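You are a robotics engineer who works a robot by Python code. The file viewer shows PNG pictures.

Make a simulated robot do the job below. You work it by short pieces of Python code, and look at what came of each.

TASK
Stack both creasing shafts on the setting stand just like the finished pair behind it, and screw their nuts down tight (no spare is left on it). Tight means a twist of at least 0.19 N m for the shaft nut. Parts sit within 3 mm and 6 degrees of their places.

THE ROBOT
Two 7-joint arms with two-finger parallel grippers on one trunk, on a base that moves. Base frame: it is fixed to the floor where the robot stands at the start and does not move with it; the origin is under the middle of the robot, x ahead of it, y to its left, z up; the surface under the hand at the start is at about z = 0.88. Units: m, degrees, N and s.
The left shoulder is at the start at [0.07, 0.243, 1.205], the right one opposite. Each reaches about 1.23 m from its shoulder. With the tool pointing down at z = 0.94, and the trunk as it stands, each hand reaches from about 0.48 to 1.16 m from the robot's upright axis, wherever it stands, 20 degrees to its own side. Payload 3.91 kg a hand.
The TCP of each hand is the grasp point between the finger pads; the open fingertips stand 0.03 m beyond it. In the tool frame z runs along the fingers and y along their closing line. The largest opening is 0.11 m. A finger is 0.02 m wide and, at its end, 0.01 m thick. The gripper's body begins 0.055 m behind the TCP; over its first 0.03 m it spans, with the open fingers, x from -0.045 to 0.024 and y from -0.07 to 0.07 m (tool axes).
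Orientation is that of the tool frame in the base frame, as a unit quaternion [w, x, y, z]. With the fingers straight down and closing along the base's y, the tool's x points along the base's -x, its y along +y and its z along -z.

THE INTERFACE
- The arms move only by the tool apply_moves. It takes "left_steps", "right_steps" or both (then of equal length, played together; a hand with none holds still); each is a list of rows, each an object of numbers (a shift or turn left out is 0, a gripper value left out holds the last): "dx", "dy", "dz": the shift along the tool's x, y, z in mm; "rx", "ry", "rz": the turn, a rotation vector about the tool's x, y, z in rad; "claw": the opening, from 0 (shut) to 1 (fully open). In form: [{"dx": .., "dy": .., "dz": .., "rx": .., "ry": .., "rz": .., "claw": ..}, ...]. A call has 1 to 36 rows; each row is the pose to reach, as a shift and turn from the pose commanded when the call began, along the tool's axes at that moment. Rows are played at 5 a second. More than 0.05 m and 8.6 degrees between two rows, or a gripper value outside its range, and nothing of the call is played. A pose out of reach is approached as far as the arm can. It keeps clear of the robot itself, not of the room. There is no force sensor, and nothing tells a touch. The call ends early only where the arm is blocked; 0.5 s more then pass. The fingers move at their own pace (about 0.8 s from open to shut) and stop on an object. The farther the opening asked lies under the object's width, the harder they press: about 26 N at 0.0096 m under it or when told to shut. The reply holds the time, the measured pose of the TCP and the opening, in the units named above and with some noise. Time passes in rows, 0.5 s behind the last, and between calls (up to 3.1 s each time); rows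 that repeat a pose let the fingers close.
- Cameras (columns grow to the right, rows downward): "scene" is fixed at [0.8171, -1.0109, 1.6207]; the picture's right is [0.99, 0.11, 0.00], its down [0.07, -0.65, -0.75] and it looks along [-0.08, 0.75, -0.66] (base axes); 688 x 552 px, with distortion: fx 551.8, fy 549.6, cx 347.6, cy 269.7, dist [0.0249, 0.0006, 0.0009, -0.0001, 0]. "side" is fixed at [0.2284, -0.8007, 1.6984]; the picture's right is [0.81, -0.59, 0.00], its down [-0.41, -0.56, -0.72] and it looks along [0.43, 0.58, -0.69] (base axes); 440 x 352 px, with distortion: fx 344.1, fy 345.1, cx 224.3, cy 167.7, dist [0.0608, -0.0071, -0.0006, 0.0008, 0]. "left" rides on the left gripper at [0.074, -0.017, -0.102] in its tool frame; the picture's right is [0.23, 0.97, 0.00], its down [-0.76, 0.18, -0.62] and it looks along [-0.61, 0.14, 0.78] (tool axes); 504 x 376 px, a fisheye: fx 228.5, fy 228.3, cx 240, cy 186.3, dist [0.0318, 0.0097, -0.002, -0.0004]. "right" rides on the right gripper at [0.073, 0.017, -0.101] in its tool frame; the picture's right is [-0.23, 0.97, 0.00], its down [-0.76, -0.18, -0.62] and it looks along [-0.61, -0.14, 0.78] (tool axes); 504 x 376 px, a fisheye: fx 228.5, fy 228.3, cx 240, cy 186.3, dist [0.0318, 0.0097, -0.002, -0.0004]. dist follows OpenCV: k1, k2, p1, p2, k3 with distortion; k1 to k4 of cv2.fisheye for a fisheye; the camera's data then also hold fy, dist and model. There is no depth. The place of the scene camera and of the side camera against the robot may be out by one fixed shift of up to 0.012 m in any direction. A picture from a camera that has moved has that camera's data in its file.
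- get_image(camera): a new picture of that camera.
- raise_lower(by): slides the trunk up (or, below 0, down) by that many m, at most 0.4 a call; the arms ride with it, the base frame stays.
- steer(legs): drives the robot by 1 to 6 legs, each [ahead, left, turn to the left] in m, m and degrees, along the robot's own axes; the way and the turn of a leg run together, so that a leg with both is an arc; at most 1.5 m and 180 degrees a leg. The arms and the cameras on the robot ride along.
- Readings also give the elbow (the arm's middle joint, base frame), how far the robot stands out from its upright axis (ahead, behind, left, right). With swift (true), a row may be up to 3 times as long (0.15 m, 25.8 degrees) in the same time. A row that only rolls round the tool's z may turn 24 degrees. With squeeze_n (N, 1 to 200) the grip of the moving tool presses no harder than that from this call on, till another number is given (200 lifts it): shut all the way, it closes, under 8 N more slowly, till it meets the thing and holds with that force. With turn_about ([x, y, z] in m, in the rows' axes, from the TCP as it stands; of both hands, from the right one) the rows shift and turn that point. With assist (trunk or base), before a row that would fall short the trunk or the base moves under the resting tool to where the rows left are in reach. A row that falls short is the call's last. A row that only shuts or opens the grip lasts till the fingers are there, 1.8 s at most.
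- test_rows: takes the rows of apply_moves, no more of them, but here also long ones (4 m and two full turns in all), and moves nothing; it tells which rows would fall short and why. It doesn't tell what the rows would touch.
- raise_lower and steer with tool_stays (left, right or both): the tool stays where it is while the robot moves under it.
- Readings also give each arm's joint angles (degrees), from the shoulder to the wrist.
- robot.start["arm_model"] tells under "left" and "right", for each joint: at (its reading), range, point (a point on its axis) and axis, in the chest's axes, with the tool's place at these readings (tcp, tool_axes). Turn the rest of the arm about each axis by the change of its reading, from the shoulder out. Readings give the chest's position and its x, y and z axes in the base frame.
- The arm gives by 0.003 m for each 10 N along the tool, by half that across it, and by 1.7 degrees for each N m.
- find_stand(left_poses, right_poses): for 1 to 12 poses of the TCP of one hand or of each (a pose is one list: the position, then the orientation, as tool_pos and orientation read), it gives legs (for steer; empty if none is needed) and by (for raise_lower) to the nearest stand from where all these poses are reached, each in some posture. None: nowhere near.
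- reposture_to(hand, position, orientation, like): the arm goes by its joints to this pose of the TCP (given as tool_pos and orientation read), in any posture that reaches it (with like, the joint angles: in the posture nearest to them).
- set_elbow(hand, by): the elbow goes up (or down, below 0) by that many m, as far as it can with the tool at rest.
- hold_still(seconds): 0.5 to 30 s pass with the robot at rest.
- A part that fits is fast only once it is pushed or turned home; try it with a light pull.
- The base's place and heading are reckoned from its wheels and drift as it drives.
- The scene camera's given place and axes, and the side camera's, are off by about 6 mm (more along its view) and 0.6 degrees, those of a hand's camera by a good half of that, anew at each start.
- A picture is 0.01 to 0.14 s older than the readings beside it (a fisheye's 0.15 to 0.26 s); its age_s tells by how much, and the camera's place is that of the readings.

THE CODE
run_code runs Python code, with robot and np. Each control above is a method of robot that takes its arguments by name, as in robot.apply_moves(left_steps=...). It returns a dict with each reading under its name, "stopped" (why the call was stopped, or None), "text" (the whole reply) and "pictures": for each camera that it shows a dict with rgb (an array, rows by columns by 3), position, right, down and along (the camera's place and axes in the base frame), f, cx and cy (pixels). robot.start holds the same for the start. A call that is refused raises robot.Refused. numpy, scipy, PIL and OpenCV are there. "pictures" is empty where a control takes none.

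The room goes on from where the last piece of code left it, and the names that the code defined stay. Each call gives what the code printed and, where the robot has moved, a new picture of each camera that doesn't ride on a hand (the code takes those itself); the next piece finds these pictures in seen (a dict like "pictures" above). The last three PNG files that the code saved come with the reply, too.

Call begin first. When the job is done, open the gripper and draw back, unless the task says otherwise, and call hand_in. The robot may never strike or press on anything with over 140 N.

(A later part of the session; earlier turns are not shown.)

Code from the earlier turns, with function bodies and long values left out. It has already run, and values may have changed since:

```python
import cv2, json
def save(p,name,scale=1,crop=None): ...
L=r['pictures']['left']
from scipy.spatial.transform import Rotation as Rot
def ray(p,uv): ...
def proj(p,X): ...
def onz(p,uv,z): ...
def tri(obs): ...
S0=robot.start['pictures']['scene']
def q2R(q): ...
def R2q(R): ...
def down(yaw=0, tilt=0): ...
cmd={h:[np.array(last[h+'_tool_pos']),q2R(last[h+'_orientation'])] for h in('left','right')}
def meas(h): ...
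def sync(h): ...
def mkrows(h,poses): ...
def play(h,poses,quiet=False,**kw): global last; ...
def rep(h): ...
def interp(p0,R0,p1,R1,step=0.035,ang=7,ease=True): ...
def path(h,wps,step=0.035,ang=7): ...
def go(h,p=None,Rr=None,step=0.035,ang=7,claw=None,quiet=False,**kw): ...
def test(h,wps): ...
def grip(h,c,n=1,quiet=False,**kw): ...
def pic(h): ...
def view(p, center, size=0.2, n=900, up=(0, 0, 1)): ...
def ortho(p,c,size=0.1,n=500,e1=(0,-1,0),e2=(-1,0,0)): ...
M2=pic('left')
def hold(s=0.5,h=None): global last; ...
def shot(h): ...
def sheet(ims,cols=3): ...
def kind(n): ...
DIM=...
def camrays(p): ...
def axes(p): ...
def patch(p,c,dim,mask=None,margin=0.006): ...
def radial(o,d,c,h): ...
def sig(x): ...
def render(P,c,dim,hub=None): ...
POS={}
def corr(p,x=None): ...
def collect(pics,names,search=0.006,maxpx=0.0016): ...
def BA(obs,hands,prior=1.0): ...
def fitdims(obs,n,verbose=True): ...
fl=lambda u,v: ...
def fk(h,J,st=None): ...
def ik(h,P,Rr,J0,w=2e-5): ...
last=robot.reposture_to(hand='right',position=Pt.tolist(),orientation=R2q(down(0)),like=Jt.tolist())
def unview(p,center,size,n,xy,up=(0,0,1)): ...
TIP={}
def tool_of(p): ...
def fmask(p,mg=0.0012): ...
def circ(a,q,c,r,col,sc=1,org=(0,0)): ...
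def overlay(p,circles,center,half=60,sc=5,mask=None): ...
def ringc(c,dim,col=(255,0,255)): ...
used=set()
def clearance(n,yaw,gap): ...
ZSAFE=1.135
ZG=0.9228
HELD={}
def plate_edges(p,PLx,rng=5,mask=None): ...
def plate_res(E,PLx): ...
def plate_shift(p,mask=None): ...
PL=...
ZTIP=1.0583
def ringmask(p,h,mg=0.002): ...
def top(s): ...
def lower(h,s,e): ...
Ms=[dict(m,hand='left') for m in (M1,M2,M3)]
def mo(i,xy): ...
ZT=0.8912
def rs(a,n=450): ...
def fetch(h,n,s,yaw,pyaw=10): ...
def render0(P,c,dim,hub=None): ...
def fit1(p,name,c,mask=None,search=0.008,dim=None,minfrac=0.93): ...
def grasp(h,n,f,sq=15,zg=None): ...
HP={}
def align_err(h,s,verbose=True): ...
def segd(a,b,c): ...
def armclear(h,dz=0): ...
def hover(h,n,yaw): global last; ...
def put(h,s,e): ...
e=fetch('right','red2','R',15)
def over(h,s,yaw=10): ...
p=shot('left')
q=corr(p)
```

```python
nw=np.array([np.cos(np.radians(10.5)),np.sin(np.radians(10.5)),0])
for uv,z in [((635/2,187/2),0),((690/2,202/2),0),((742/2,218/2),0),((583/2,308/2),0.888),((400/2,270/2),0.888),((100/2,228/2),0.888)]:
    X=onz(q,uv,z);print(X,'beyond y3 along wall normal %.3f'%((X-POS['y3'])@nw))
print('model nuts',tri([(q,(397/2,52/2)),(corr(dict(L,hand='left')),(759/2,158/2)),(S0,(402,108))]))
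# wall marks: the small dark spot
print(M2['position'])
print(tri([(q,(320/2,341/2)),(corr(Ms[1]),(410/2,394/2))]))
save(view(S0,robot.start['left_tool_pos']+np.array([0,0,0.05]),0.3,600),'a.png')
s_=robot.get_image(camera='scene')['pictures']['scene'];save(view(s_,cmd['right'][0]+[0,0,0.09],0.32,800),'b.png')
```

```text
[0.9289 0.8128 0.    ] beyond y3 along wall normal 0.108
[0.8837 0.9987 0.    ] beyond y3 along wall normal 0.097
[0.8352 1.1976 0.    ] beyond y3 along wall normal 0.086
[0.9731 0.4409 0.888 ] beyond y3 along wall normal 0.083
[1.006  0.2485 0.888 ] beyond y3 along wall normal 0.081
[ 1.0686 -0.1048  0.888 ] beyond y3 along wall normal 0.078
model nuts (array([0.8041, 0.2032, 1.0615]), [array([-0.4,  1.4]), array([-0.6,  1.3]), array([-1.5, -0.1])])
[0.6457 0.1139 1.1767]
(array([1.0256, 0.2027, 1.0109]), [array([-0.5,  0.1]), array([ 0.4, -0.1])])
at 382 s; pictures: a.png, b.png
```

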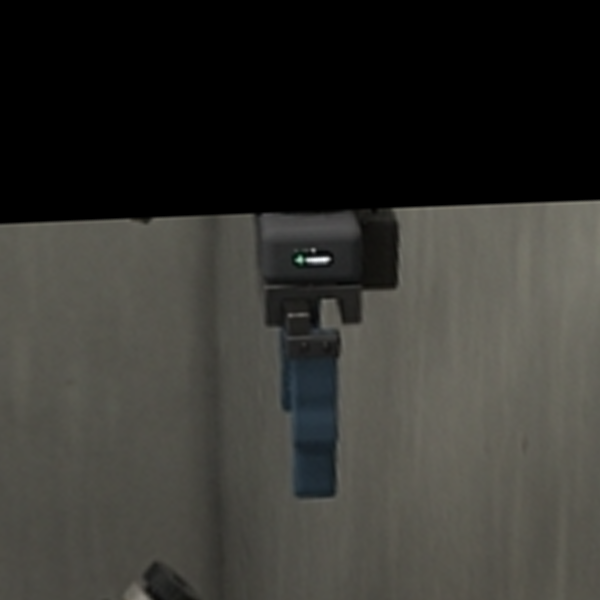

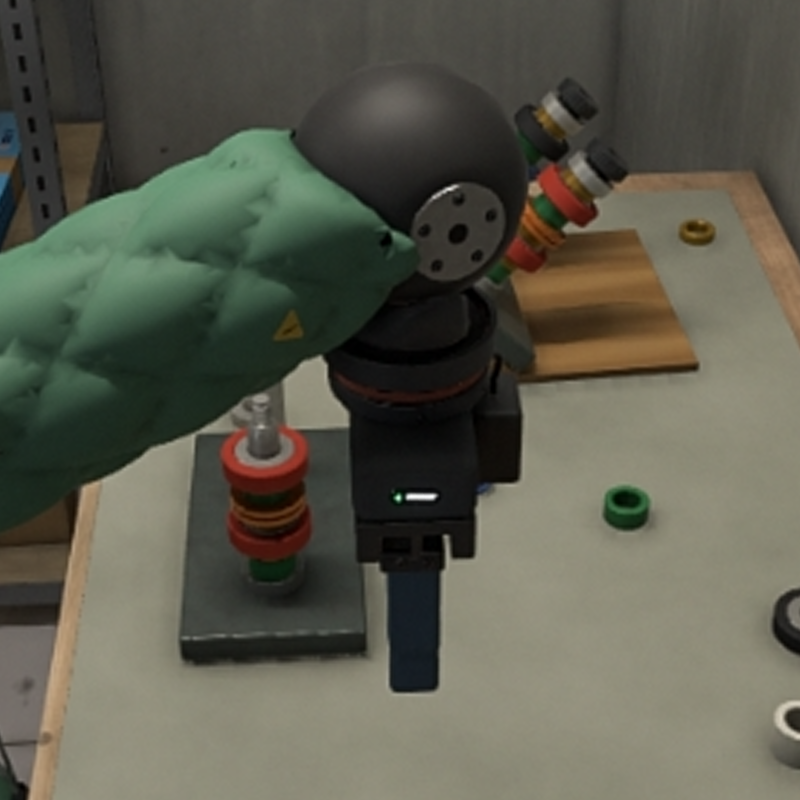

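```python
ZSAFE=1.16
p,f,a=hover('left','y3',-10);save(a,'a.png');print(last['left_joint angles']);save(p,'b.png',2)
```

```text
y3 [0.9177 0.2779 0.8912] moved [-0.4 -1.2  0. ] rms 6.5 finger room 157 arm room (61, 'mL') elbow [0.5015, 0.5726, 1.1867]
[86.3, 41.3, -90.1, 81.1, -92.9, 86.7, -150.0]
at 387 s; pictures: scene, side, a.png, b.png
```

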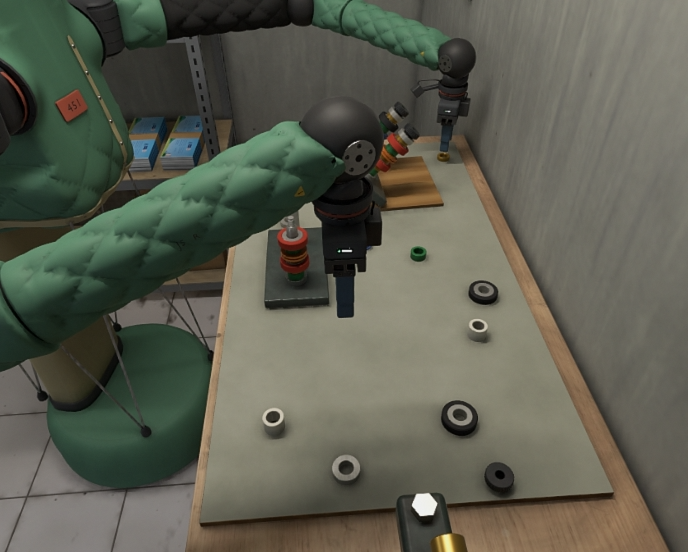

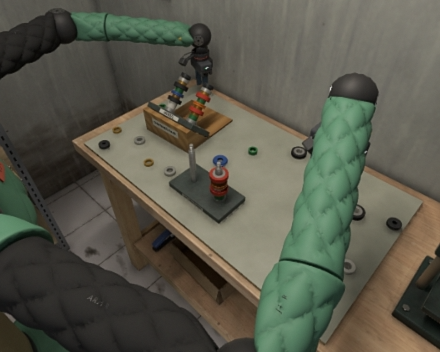

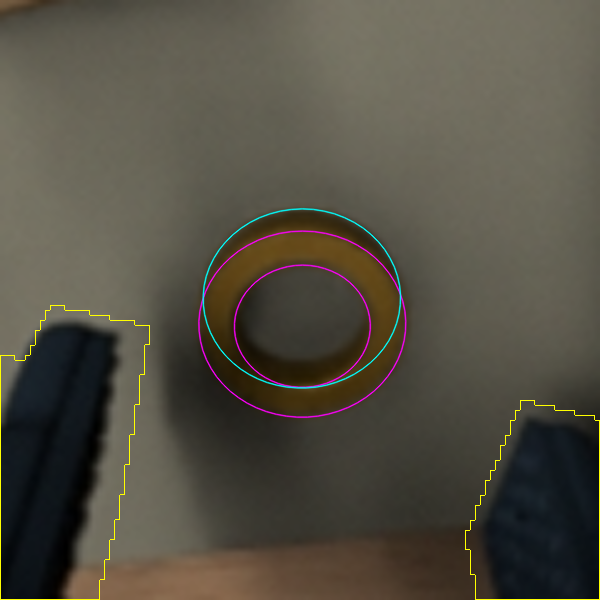

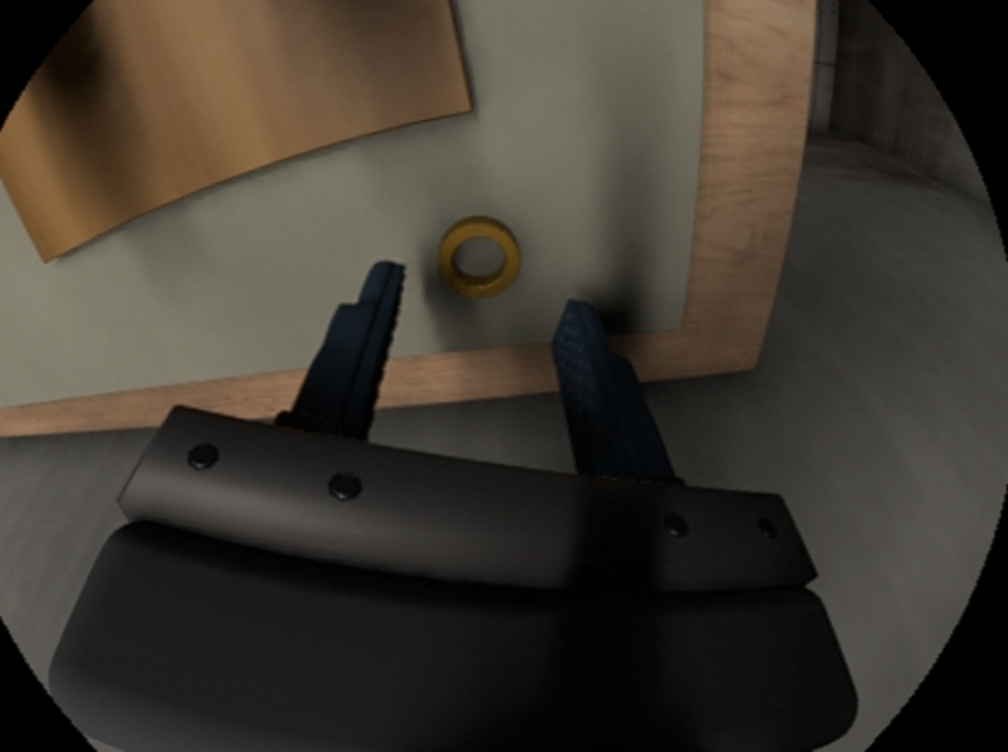

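```python
b=grasp('left','y3',f)
assert 0.027<last['left_finger_gap']<0.034
c,e=over('left','R');save(sheet([rs(b),rs(c)],2),'a.png');print(armclear('left',-0.03),last['left_elbow'])
```

```text
off mm [-1.7 -1.3 -1.9]
 off mm [ 0.5 -0.1 -0.6]
y3 gap 0.0292 in hand mm [ 0.7 -1.4 32.1] zs [33.8 32.3 31.7 32.1 30.4] rms 7.6
 ring->tip mm [-0.2 -2.3 -5.3] plate [ 0.2 -2.5 -0.1] 87 tool-cmd [ 0.5  1.  -0.7]
 ring->tip mm [ 1.1 -2.1  9.5] plate [-0.5 -1.6 -0.1] 88 tool-cmd [-1.2  2.   0.5]
(112, 'tipR') [0.6076, 0.2624, 1.2702]
at 404 s; pictures: scene, side, a.png
```

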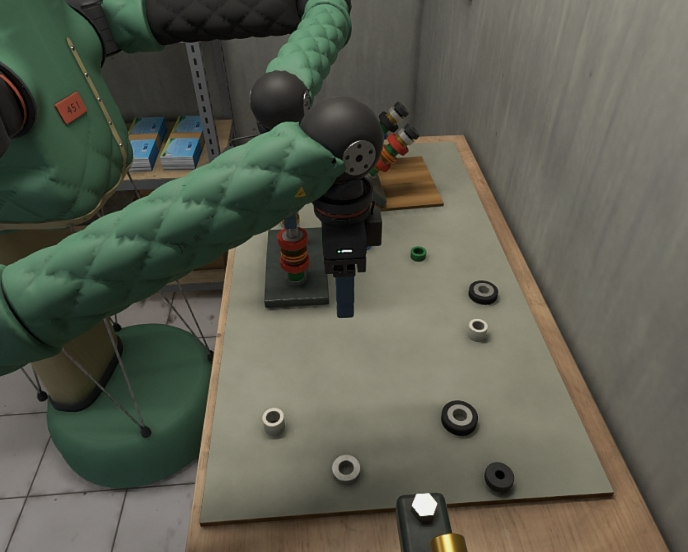

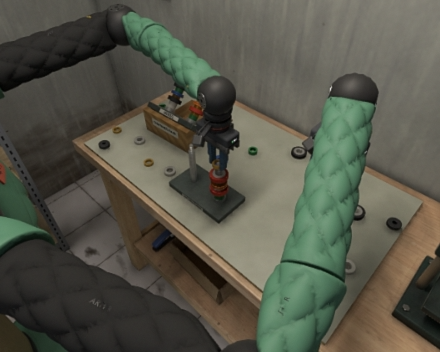

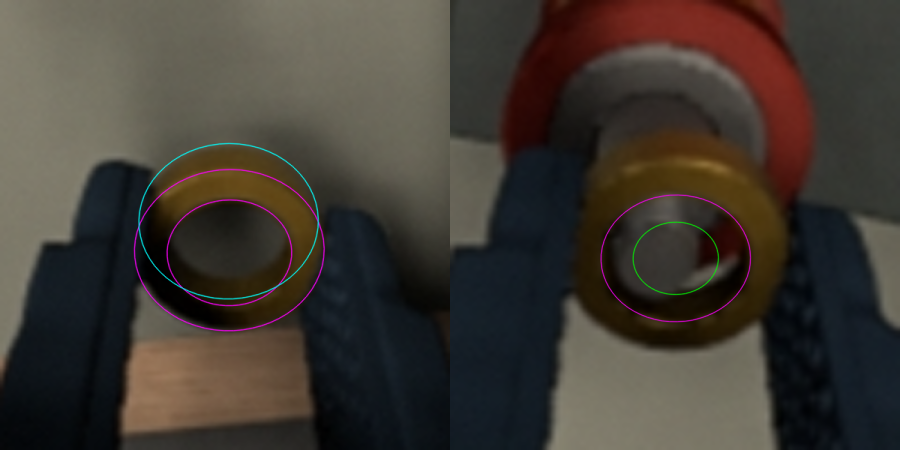

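```python
def look(h,s):
    n=HELD[h][0];dim=DIM[kind(n)];p,c,tip,e=align_err(h,s)
    return overlay(p,[(c+[0,0,dim[2]],0.0105,(255,0,255)),(np.r_[c[:2],ZTIP],0.006,(0,255,0))],c,half=50,sc=7),e
HELD['left']=('y3',HELD['left'][1]+[0,0.0006,0],None)
go('left',cmd['left'][0]+[0.0008,-0.0028,-0.001],quiet=True)
a,e=look('left','R');save(a,'a.png')
```

```text
ring->tip mm [-0.7 -0.   9.5] plate [ 0.8 -0.2 -0.2] 66 tool-cmd [0.6 3.  1.5]
at 405 s; pictures: scene, side, a.png
```

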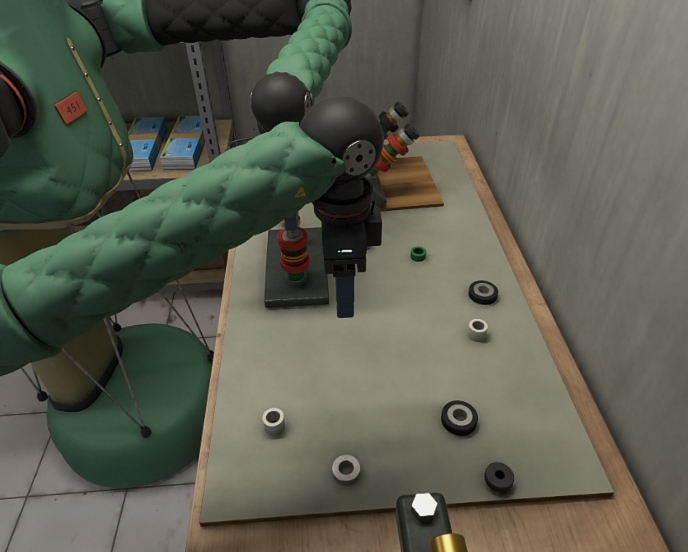

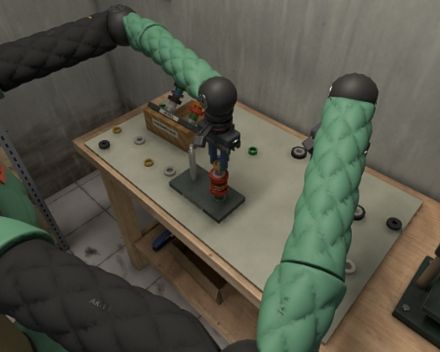

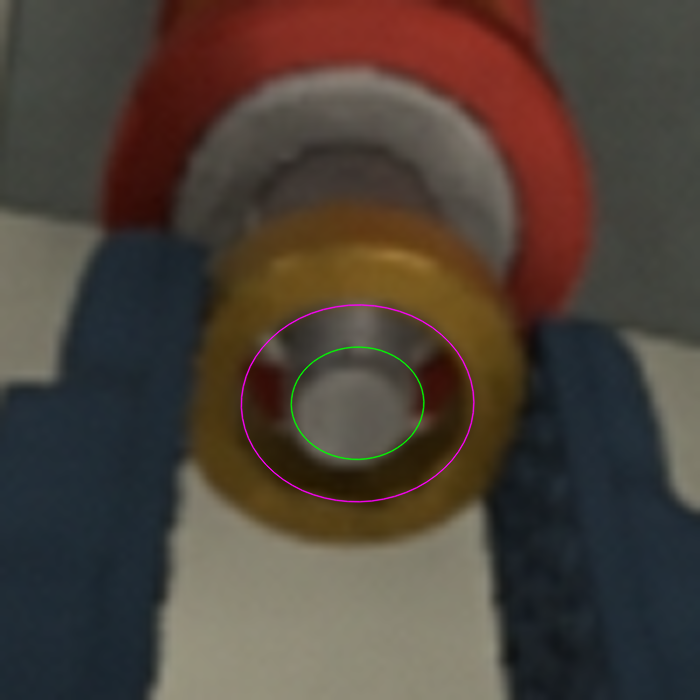

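```python
ZSAFE=1.135
put('left','R',np.array([0.0007,-0.0006,0]))
go('left',(0.56,0.02,1.135),down(10),quiet=True)
p=shot('left');q=corr(p)
for n in ('g2','y2','g1','y1','nutA'):
    f=fit1(q,n,POS[n],fmask(p),0.012,minfrac=0.5);print(n,POS[n],f and f['c'])
    if f and np.linalg.norm(f['c']-POS[n])<0.012: POS[n]=f['c']
a=cv2.resize(p['rgb'],None,fx=2,fy=2,interpolation=cv2.INTER_CUBIC)
for n in ('g2','y2','g1','y1','nutA'): circ(a,q,POS[n]+[0,0,DIM[kind(n)][2]],DIM[kind(n)][0],(255,0,255),2)
save(a,'a.png')
# plate edge to g2
l=Rot.from_euler('z',-PL[2],degrees=True).apply(POS['g2']-np.r_[PL[:2],0]);print('g2 in plate axes',l)
```

```text
z 1.0566 tool-cmd [-0.7  2.7 -0. ] read-cmd [-1.   3.3  0.5] gap 0.0292
g2 [ 0.5671 -0.049   0.8912] [ 0.5719 -0.0443  0.8912]
y2 [0.5366 0.0325 0.8912] [0.5356 0.0359 0.8912]
g1 [0.5672 0.1542 0.8912] [0.5652 0.1599 0.8912]
y1 [0.5241 0.2623 0.8912] [0.5248 0.267  0.8912]
nutA [0.455  0.1949 0.8912] [0.4515 0.2042 0.8912]
g2 in plate axes [-0.0164  0.1536  0.8912]
at 413 s; pictures: scene, side, b.png, a.png
```

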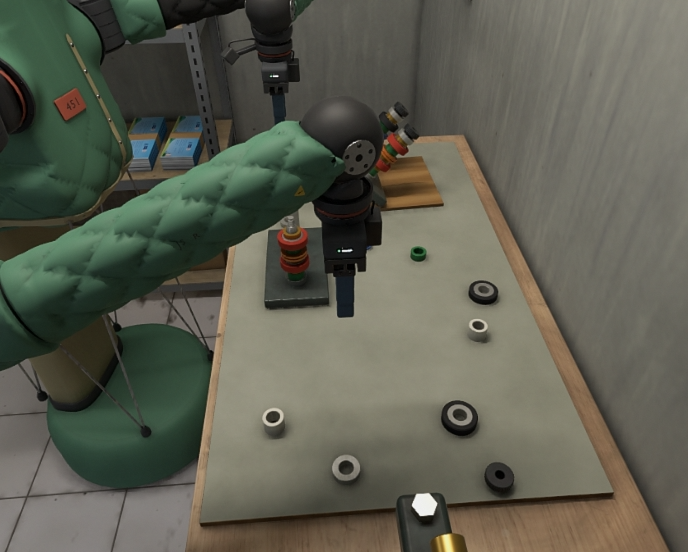

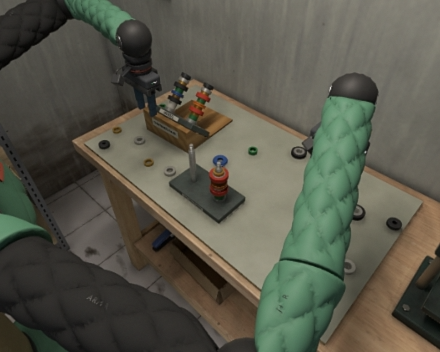

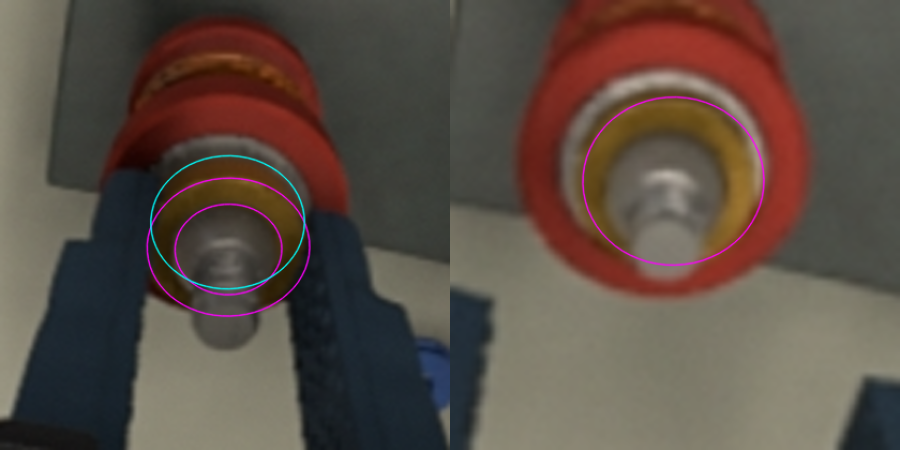

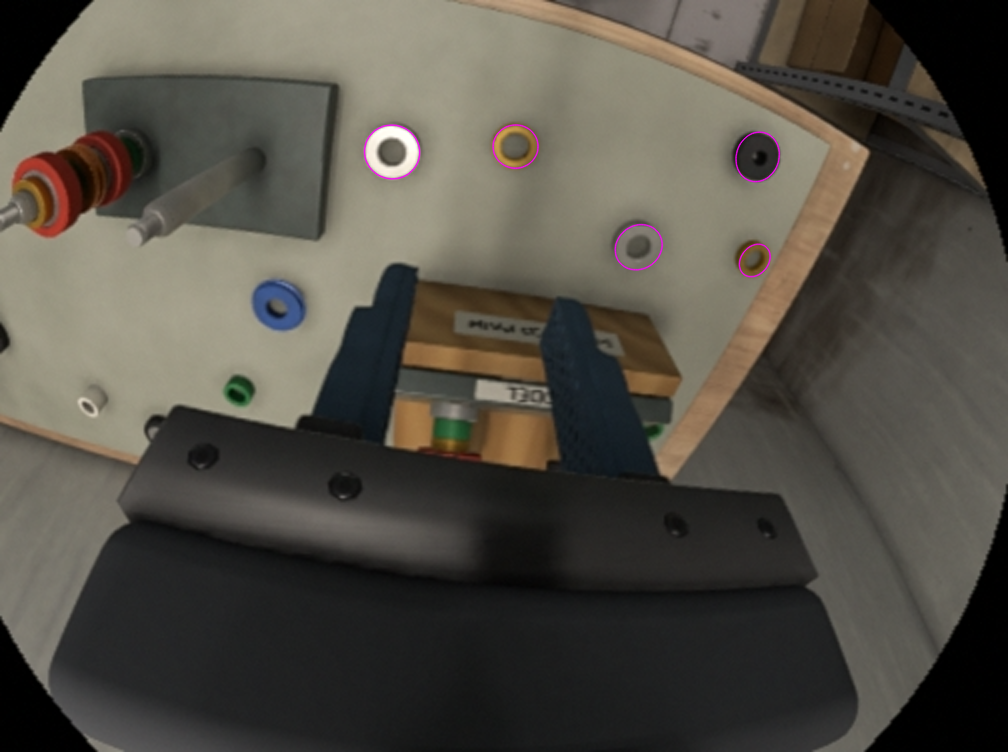

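```python
POS['g2'][:2]=[0.5718,-0.0443]
e=fetch('left','g2','L',-58)
```

```text
g2 [ 0.5714 -0.044   0.8912] moved [-0.4  0.3  0. ] rms 9.2 finger room 62 arm room (43, 'tipL') elbow [0.5617, 0.4645, 1.1623]
 off mm [-0.  -2.  -0.4]
 off mm [-0.3  0.4 -0.3]
g2 gap 0.0384 in hand mm [ 0.7 -0.9 31.9] zs [32.2 31.9 32.2 31.7 31.6] rms 13.8
 ring->tip mm [-1.4 -1.  -6.5] plate [-1.1 -1.3 -0.1] 78 tool-cmd [0.8 0.3 0.5]
 ring->tip mm [-1.6 -1.6 13.1] plate [-0.3 -1.4 -0.2] 58 tool-cmd [ 1.9  1.2 -1.1]
at 433 s; pictures: scene, side, a.png
```

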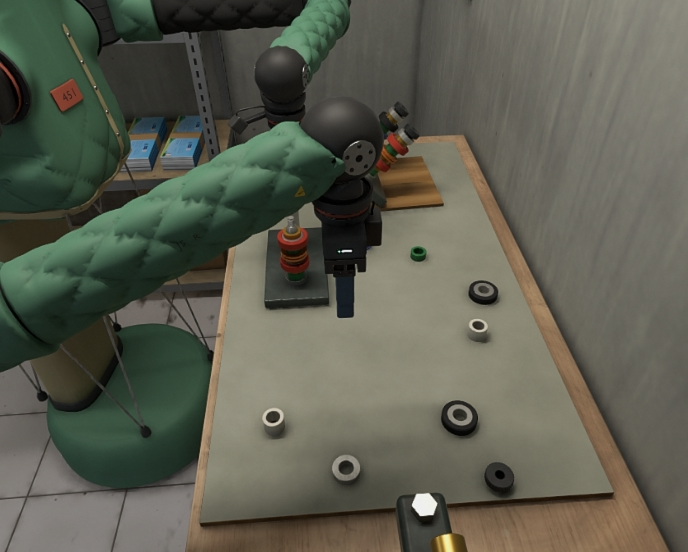

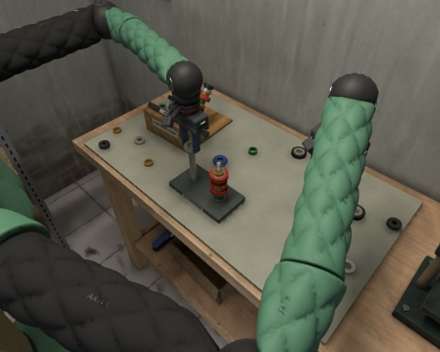

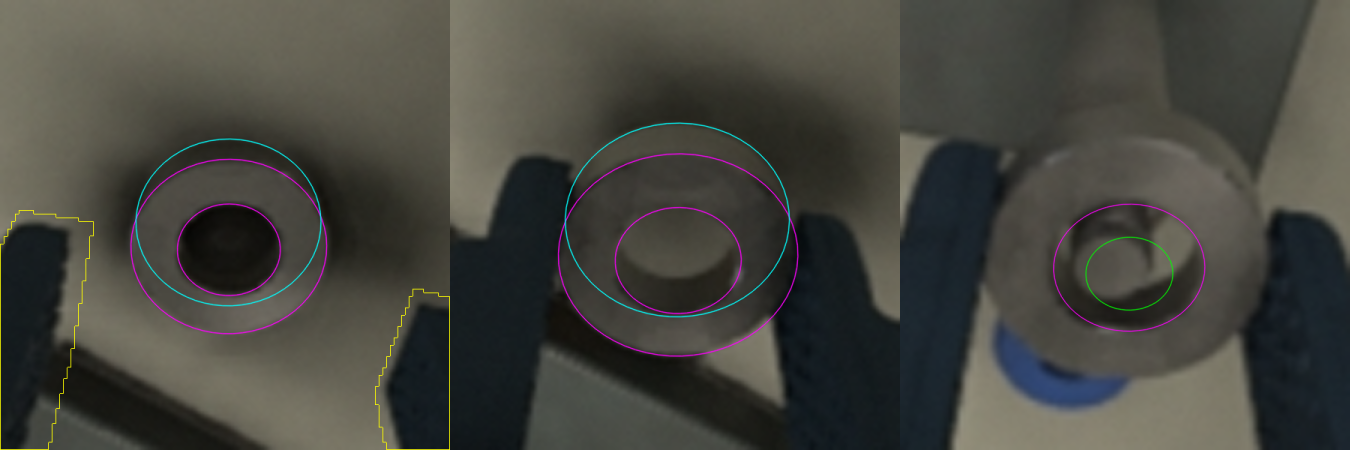

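```python
BIAS={'left':np.array([0.0003,-0.0007]),'right':np.array([0,0.0001])}
def align_err(h,s,verbose=True):
    n,inh,_=HELD[h];p=shot(h);T,Rm=tool_of(p);c=T+Rm.apply(inh)
    x,k,N=plate_shift(p,fmask(p)|ringmask(p,h))
    if abs(x[:2]).max()>4 or abs(x[2])>0.9 or k<25: print('PLATE?',x,k,N);raise RuntimeError('stand moved or not seen')
    tip=np.r_[TIP[s][:2]+0.55e-3*x[:2]+BIAS[h],ZTIP]
    e=tip-c
    if verbose: print(' ring->tip mm',np.round(e*1e3,1),'plate',np.round(x,1),k,'tool-cmd',np.round((T-cmd[h][0])*1e3,1))
    return p,c,tip,e
put('left','L',e+np.r_[BIAS['left'],0])
PARKL=(0.70,0.22,1.22);PARKR=(0.75,-0.50,1.16)
go('left',(0.62,-0.05,1.18),down(10),quiet=True);go('left',PARKL,down(10));print(armclear('left'))
p,f,a=hover('right','w2',10)
o=[(p,'w2',f['uv'],0,f)];fitdims(o,'w2');save(a,'a.png')
```

```text
ring->tip mm [ 0.5 -1.4 13.6] plate [-0.2 -0.1 -0.3] 79 tool-cmd [ 1.   2.6 -0.5]
 ring->tip mm [ 0.4  0.  13.9] plate [-0.1 -0.1 -0.1] 79 tool-cmd [0.9 2.1 0.1]
 z 1.0542 tool-cmd [0.9 0.7 3.4] read-cmd [0.1 1.2 3.1] gap 0.0365
 z 1.0103 tool-cmd [1.9 1.7 0.4] read-cmd [0.6 1.1 0.9] gap 0.0365
left t 446.7 pos [0.7011 0.221  1.2203] err mm [1.1 1.  0.3] rot err [ 0.25 -0.21 -0.13] gap 0.0519 J [96.9, 50.6, -78.4, 112.1, -80.0, 103.6, -107.0]
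(103, 'post')
w2 [ 0.6499 -0.556   0.8912] moved [ 1.2 -0.5  0. ] rms 10.7 finger room 79 arm room (198, 'press') elbow [0.1875, -0.7672, 1.193]
w2 1 [      16.7        11.05       17.9  -6330100.92] rms 9.8
at 452 s; pictures: scene, side, b.png, a.png
```

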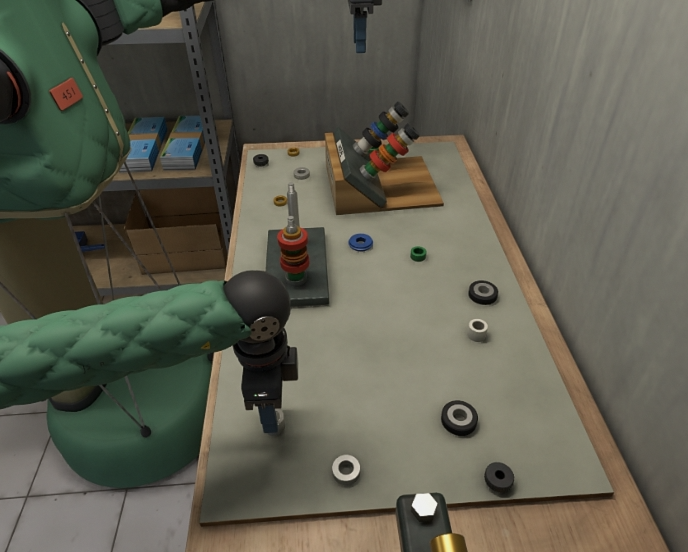

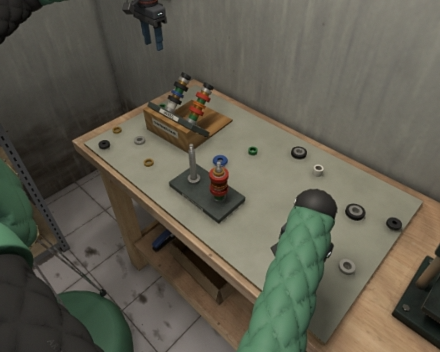

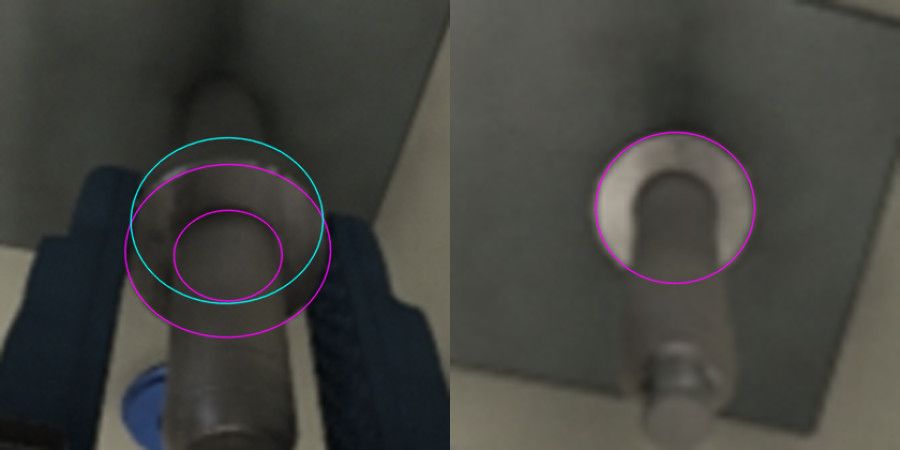

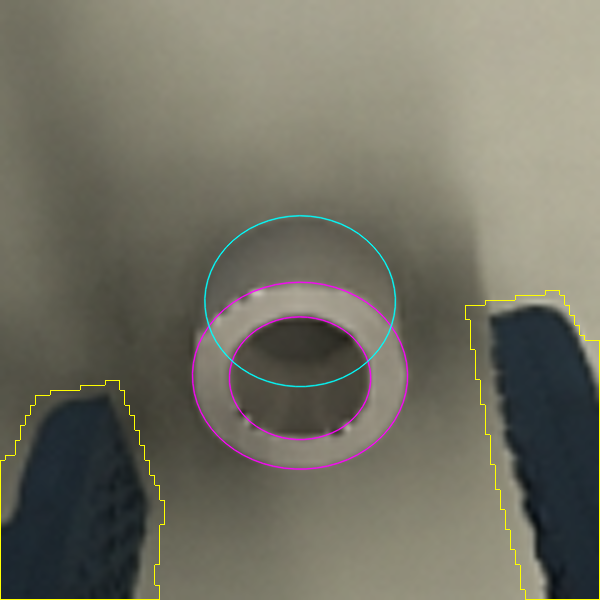

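```python
b=grasp('right','w2',f)
assert 0.027<last['right_finger_gap']<0.034
c,e=over('right','L');save(sheet([rs(b),rs(c)],2),'a.png');print(armclear('right',-0.07),last['right_elbow'])
```

```text
off mm [-1.8 -0.3 -0.5]
w2 gap 0.0303 in hand mm [-3.1 -2.5 31.9] zs [31.5 32.8 31.  32.4 31.9] rms 15.7
 ring->tip mm [-0.6  1.3 -4.8] plate [ 1.1  0.6 -0. ] 67 tool-cmd [ 1.3 -0.7 -1.1]
 ring->tip mm [-1.3 -0.6 12.9] plate [0.9 0.7 0. ] 58 tool-cmd [ 2.1  0.8 -0.9]
(71, 'tipL') [0.4617, -0.6136, 1.1868]
at 467 s; pictures: scene, side, a.png
```

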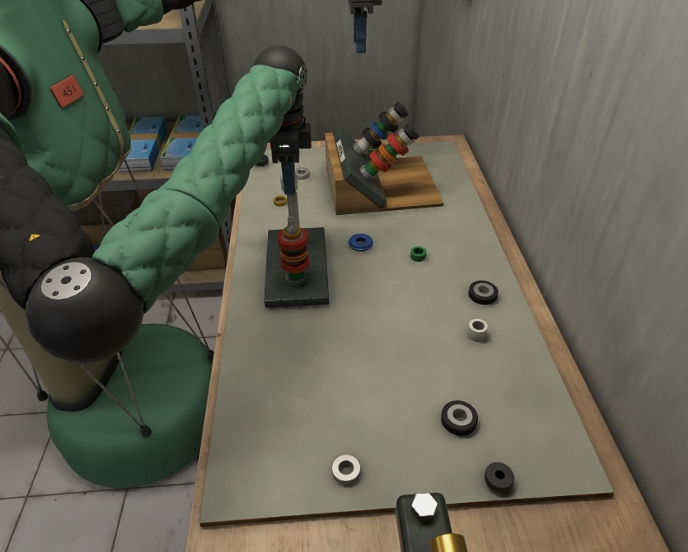

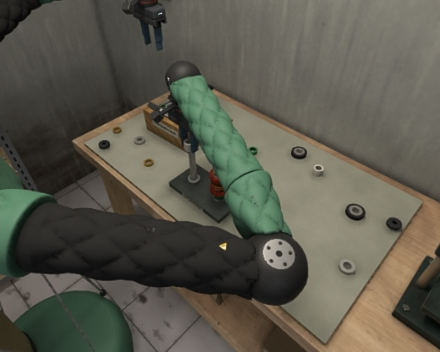

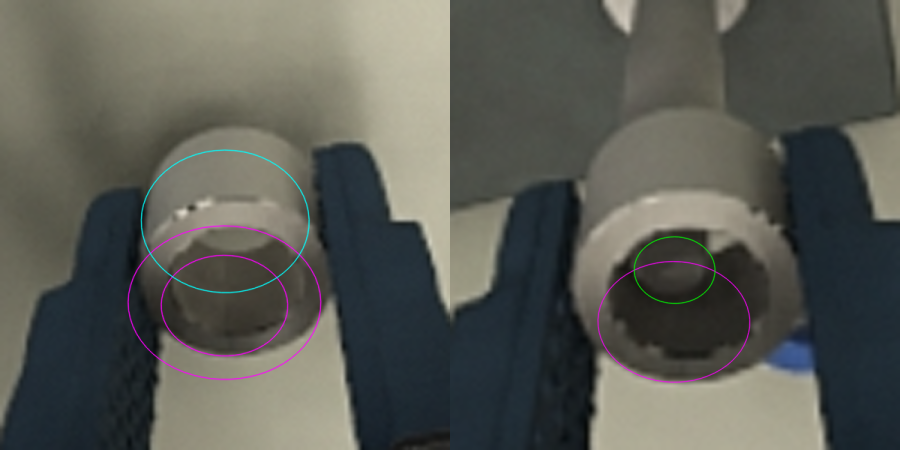

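```python
p,f3=HP['w2'];T,Rm=tool_of(p)
f4=fit1(corr(p),'w2',T+Rm.apply([0.0015,0.0003,0.0319]),fmask(p,0.0006),0.001,minfrac=0.4)
inh=Rm.inv().apply(f4['c']-T);print(inh*1e3,f4['rms']);b=overlay(p,ringc(f4['c'],DIM['white']),f4['c'])
assert abs(inh[1]-0.0003)<0.001
HELD['right']=('w2',inh,None)
p,c,tip,e=align_err('right','L')
go('right',cmd['right'][0]+np.r_[e[:2]*0.85,-0.001],quiet=True)
a,e=look('right','L');save(sheet([rs(b,600),rs(a,600)],2),'a.png')
```

```text
[ 1.7361  0.5859 31.9005] 11.108270514132071
 ring->tip mm [ 4.  -2.9 12.7] plate [0.8 0.7 0. ] 58 tool-cmd [ 2.   0.9 -0.7]
 ring->tip mm [ 1.3  0.3 12.2] plate [-0.2 -0.4  0.1] 75 tool-cmd [ 0.7 -0.5  0.8]
at 469 s; pictures: scene, side, a.png
```

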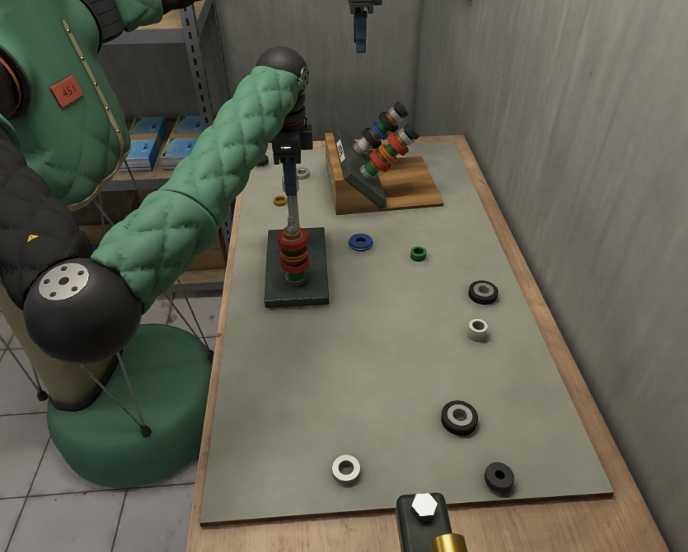

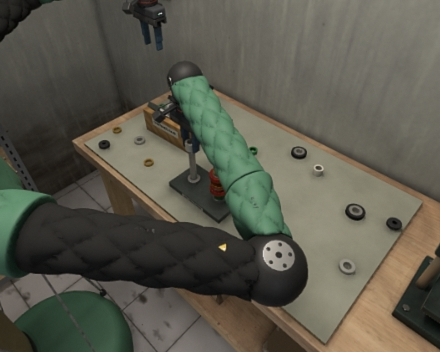

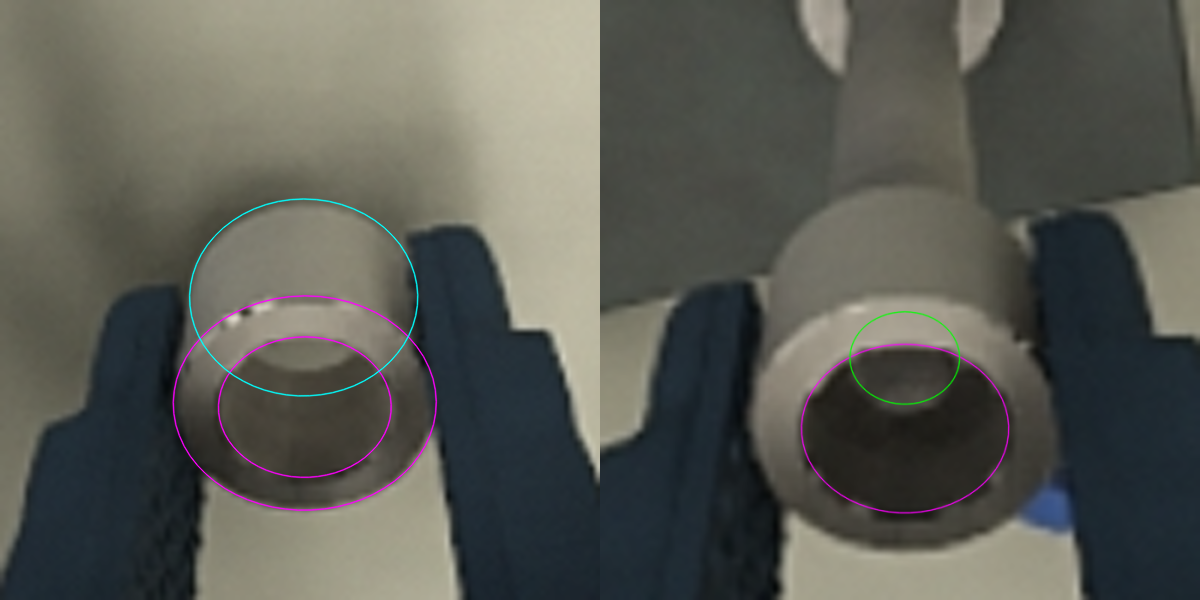

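```python
put('right','L',e)
YC={'left':-0.0008,'right':0.0004}
def grasp(h,n,f,sq=15,zg=None):
    dim=DIM[kind(n)];zg=zg or ZG
    tgt=np.r_[f['c'][:2],zg]
    go(h,tgt+[0,0,0.0003 if h=='right' else -0.0004],step=0.015,quiet=True)
    for it in range(3):
        p=shot(h);T,Rm=tool_of(p);f2=fit1(corr(p),n,f['c'],fmask(p),0.002,minfrac=0.5)
        Tz=(T[2]+p['tcp'][2]+cmd[h][0][2])/3
        e=np.r_[f2['c'][:2]-(T+Rm.apply([0,YC[h],0.03]))[:2],zg-Tz];print(' off mm',np.round(e*1e3,1))
        if it==2 or(np.linalg.norm(e[:2])<0.002 and abs(e[2])<0.001): break
        go(h,cmd[h][0]+e*0.7,quiet=True)
    x0=Rm.inv().apply(f2['c']-T)[0]
    grip(h,0,2,quiet=True,squeeze_n=sq)
    p0=shot(h);T0,R0=tool_of(p0);zs=np.array([T[2],p['tcp'][2],T0[2],p0['tcp'][2],cmd[h][0][2]])-ZT;zt=zs.mean()
    go(h,cmd[h][0]+[0,0,0.035],step=0.015,quiet=True)
    p=shot(h);T,Rm=tool_of(p);mk=fmask(p,0.0006)
    f3=fit1(corr(p),n,T+Rm.apply([x0,YC[h],zt]),mk,0.001,minfrac=0.4)
    inh=Rm.inv().apply(f3['c']-T);HELD[h]=(n,inh,f3['uv']);used.add(n);HP[n]=(p,f3)
    print(n,'gap',p['gap'],'in hand mm',np.round(inh*1e3,1),'x before %.1f'%(x0*1e3),'rms %.1f'%f3['rms'])
    assert abs(inh[1]-YC[h])<0.0015
    return overlay(p,ringc(f3['c'],dim),f3['c'])
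print([(y,round(clearance('blk1',y,0.074)*1e3)) for y in range(-60,91,15)])
e=fetch('right','blk1','L',40)
```

```text
ring->tip mm [ 0.7 -0.1 13.7] plate [ 0.7 -0.9 -0. ] 73 tool-cmd [ 0.9 -0.6  0.3]
 z 1.0542 tool-cmd [ 1.1 -0.6 -0.7] read-cmd [-0.6  0.2 -0.8] gap 0.0303
 z 1.0103 tool-cmd [-0.1 -0.6  0.7] read-cmd [0.5 0.2 0.2] gap 0.0303
[(-60, 55), (-45, 43), (-30, 35), (-15, 35), (0, 34), (15, 37), (30, 47), (45, 60), (60, 72), (75, 82), (90, 78)]
blk1 [ 0.9803 -0.2329  0.8912] moved [-0.4  0.1  0. ] rms 11.3 finger room 55 arm room (110, 'tipR') elbow [0.542, -0.4942, 1.1573]
 off mm [1.6 1.5 0.5]
 off mm [-0.1  0.6 -0. ]
blk1 gap 0.0534 in hand mm [ 0.3  0.4 31.6] x before -0.3 rms 12.8
 ring->tip mm [-2.5  1.9 -7.5] plate [0.7 0.2 0.1] 71 tool-cmd [ 3.  -1.8  1.5]
 ring->tip mm [-0.1  0.4 11.3] plate [ 0.6 -0.  -0. ] 71 tool-cmd [ 1.4 -1.   0.7]
at 500 s; pictures: scene, side, b.png, a.png
```

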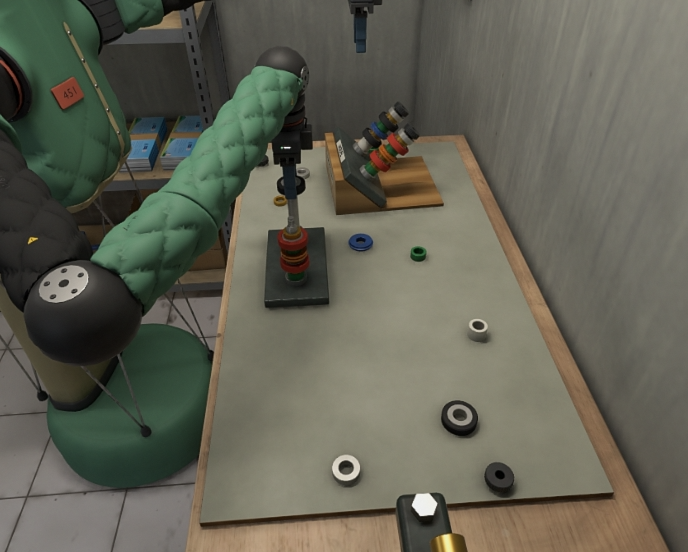

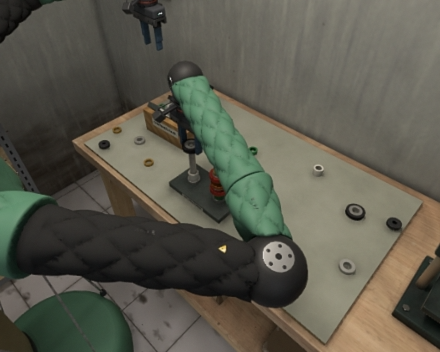

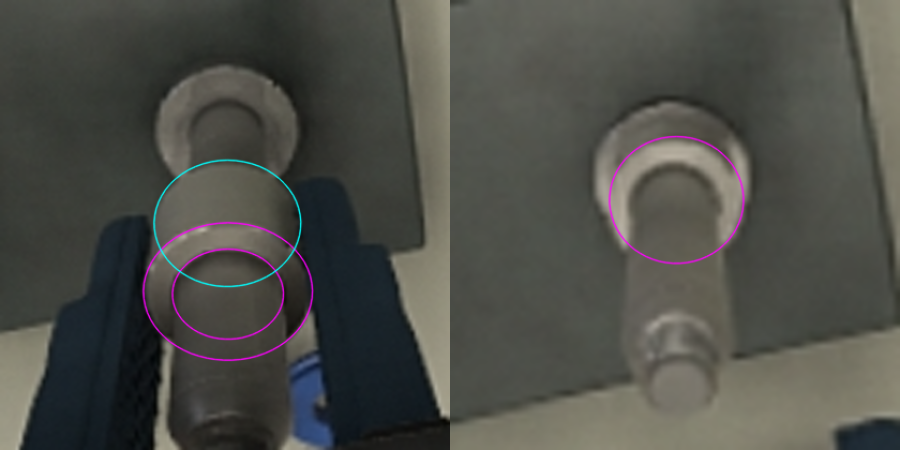

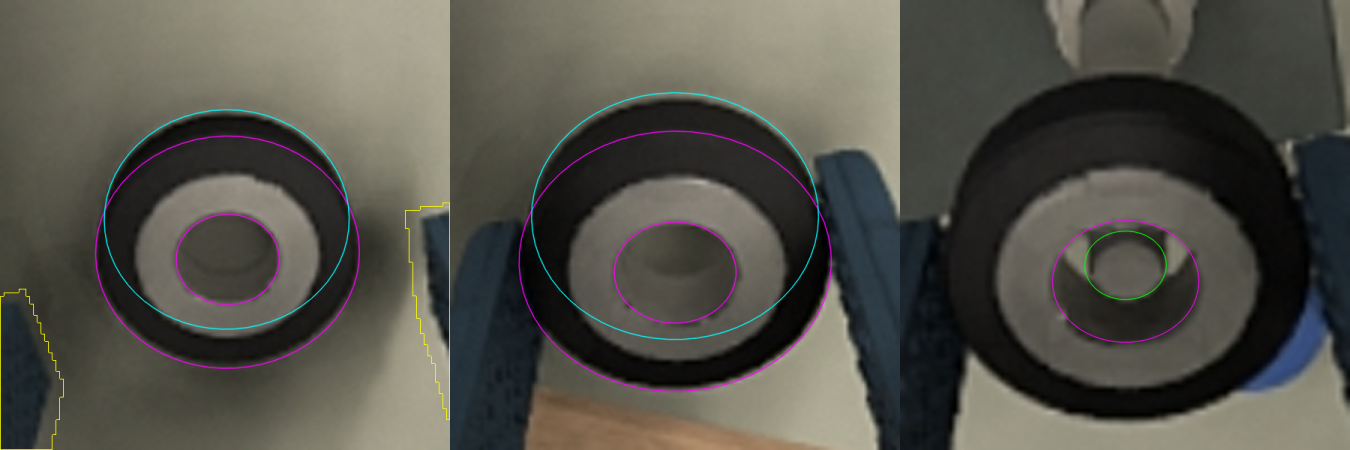

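```python
put('right','L',e)
e=fetch('right','g4','R',10)
```

```text
z 1.0539 tool-cmd [ 1.1 -0.6  0.3] read-cmd [ 0.7 -0.   0.4] gap 0.0534
 z 1.0103 tool-cmd [ 0.3 -1.   2.5] read-cmd [0.9 0.3 2. ] gap 0.0534
g4 [ 0.7652 -0.6171  0.8912] moved [ 0.6 -2.2  0. ] rms 11.2 finger room 140 arm room (75, 'press') elbow [0.2725, -0.742, 1.1844]
 off mm [-1.3  0.7  0.2]
g4 gap 0.0366 in hand mm [ 1.3  0.8 31.2] x before 1.2 rms 8.8
 ring->tip mm [-0.4  0.5 -5.1] plate [ 1.  -2.6  0.2] 85 tool-cmd [ 1.  -1.9 -0.9]
 ring->tip mm [-0.6  0.5 12.4] plate [ 0.6 -1.4  0.3] 58 tool-cmd [ 1.1 -1.3 -0.4]
at 531 s; pictures: scene, side, b.png, a.png
```

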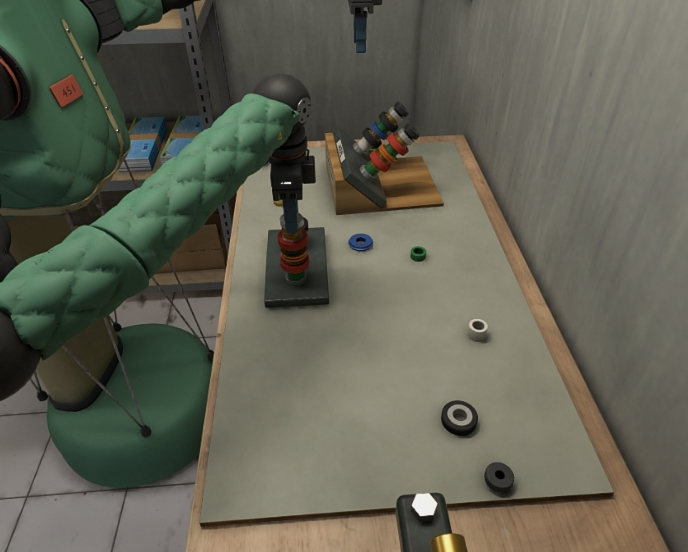

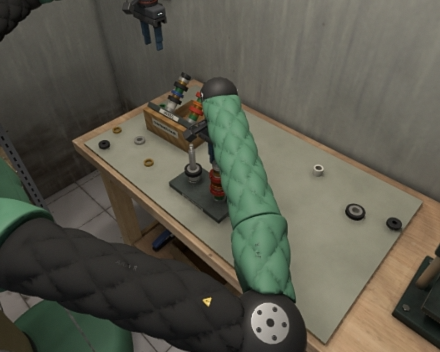

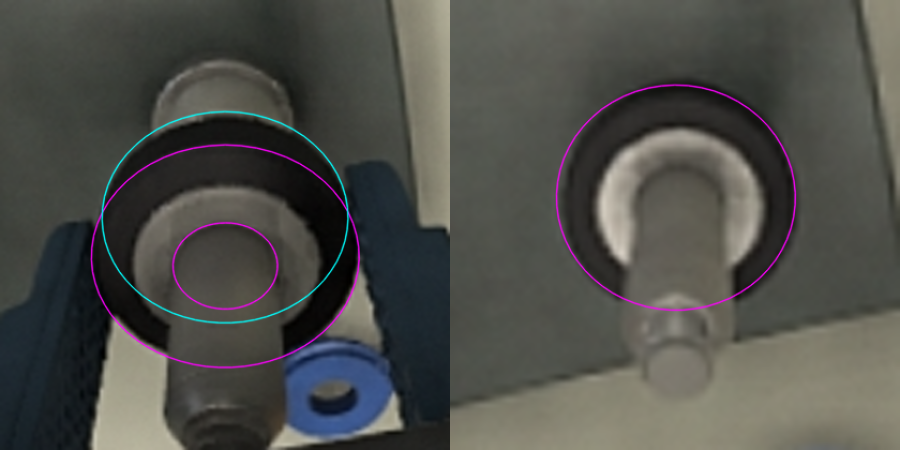

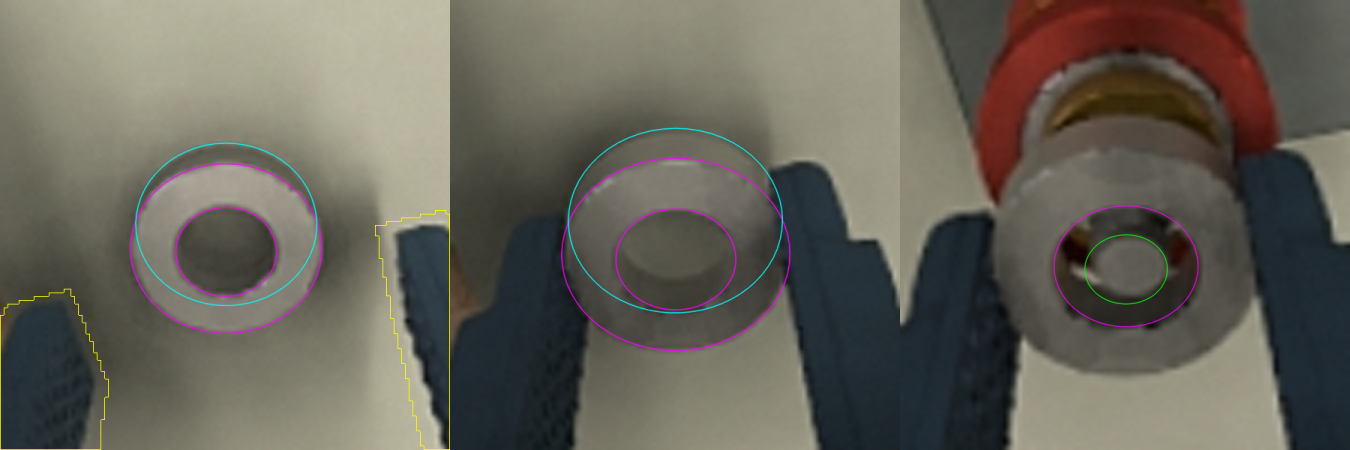

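```python
put('right','R',e)
go('right',(0.80,-0.52,1.16),down(10),quiet=True)
go('left',(0.60,0.08,1.17),down(10),quiet=True)
e=fetch('left','y2','L',10)
```

```text
z 1.0657 tool-cmd [0.3 0.1 1.1] read-cmd [-0.7 -0.5  1. ] gap 0.0366
y2 [0.5361 0.0361 0.8912] moved [0.5 0.2 0. ] rms 9.0 finger room 64 arm room (104, 'wood3') elbow [0.5173, 0.5428, 1.1664]
 off mm [-0.5 -1.2 -0.7]
y2 gap 0.0304 in hand mm [ 2.  -2.1 32.5] x before 0.7 rms 8.7
 ring->tip mm [ 0.6 -4.2 -5. ] plate [ 0.6  0.  -0.2] 84 tool-cmd [ 0.1  3.4 -1. ]
 ring->tip mm [-1.  -1.9  9.4] plate [ 0.8  0.2 -0.2] 82 tool-cmd [1.5 2.6 0.7]
at 559 s; pictures: scene, side, b.png, a.png
```

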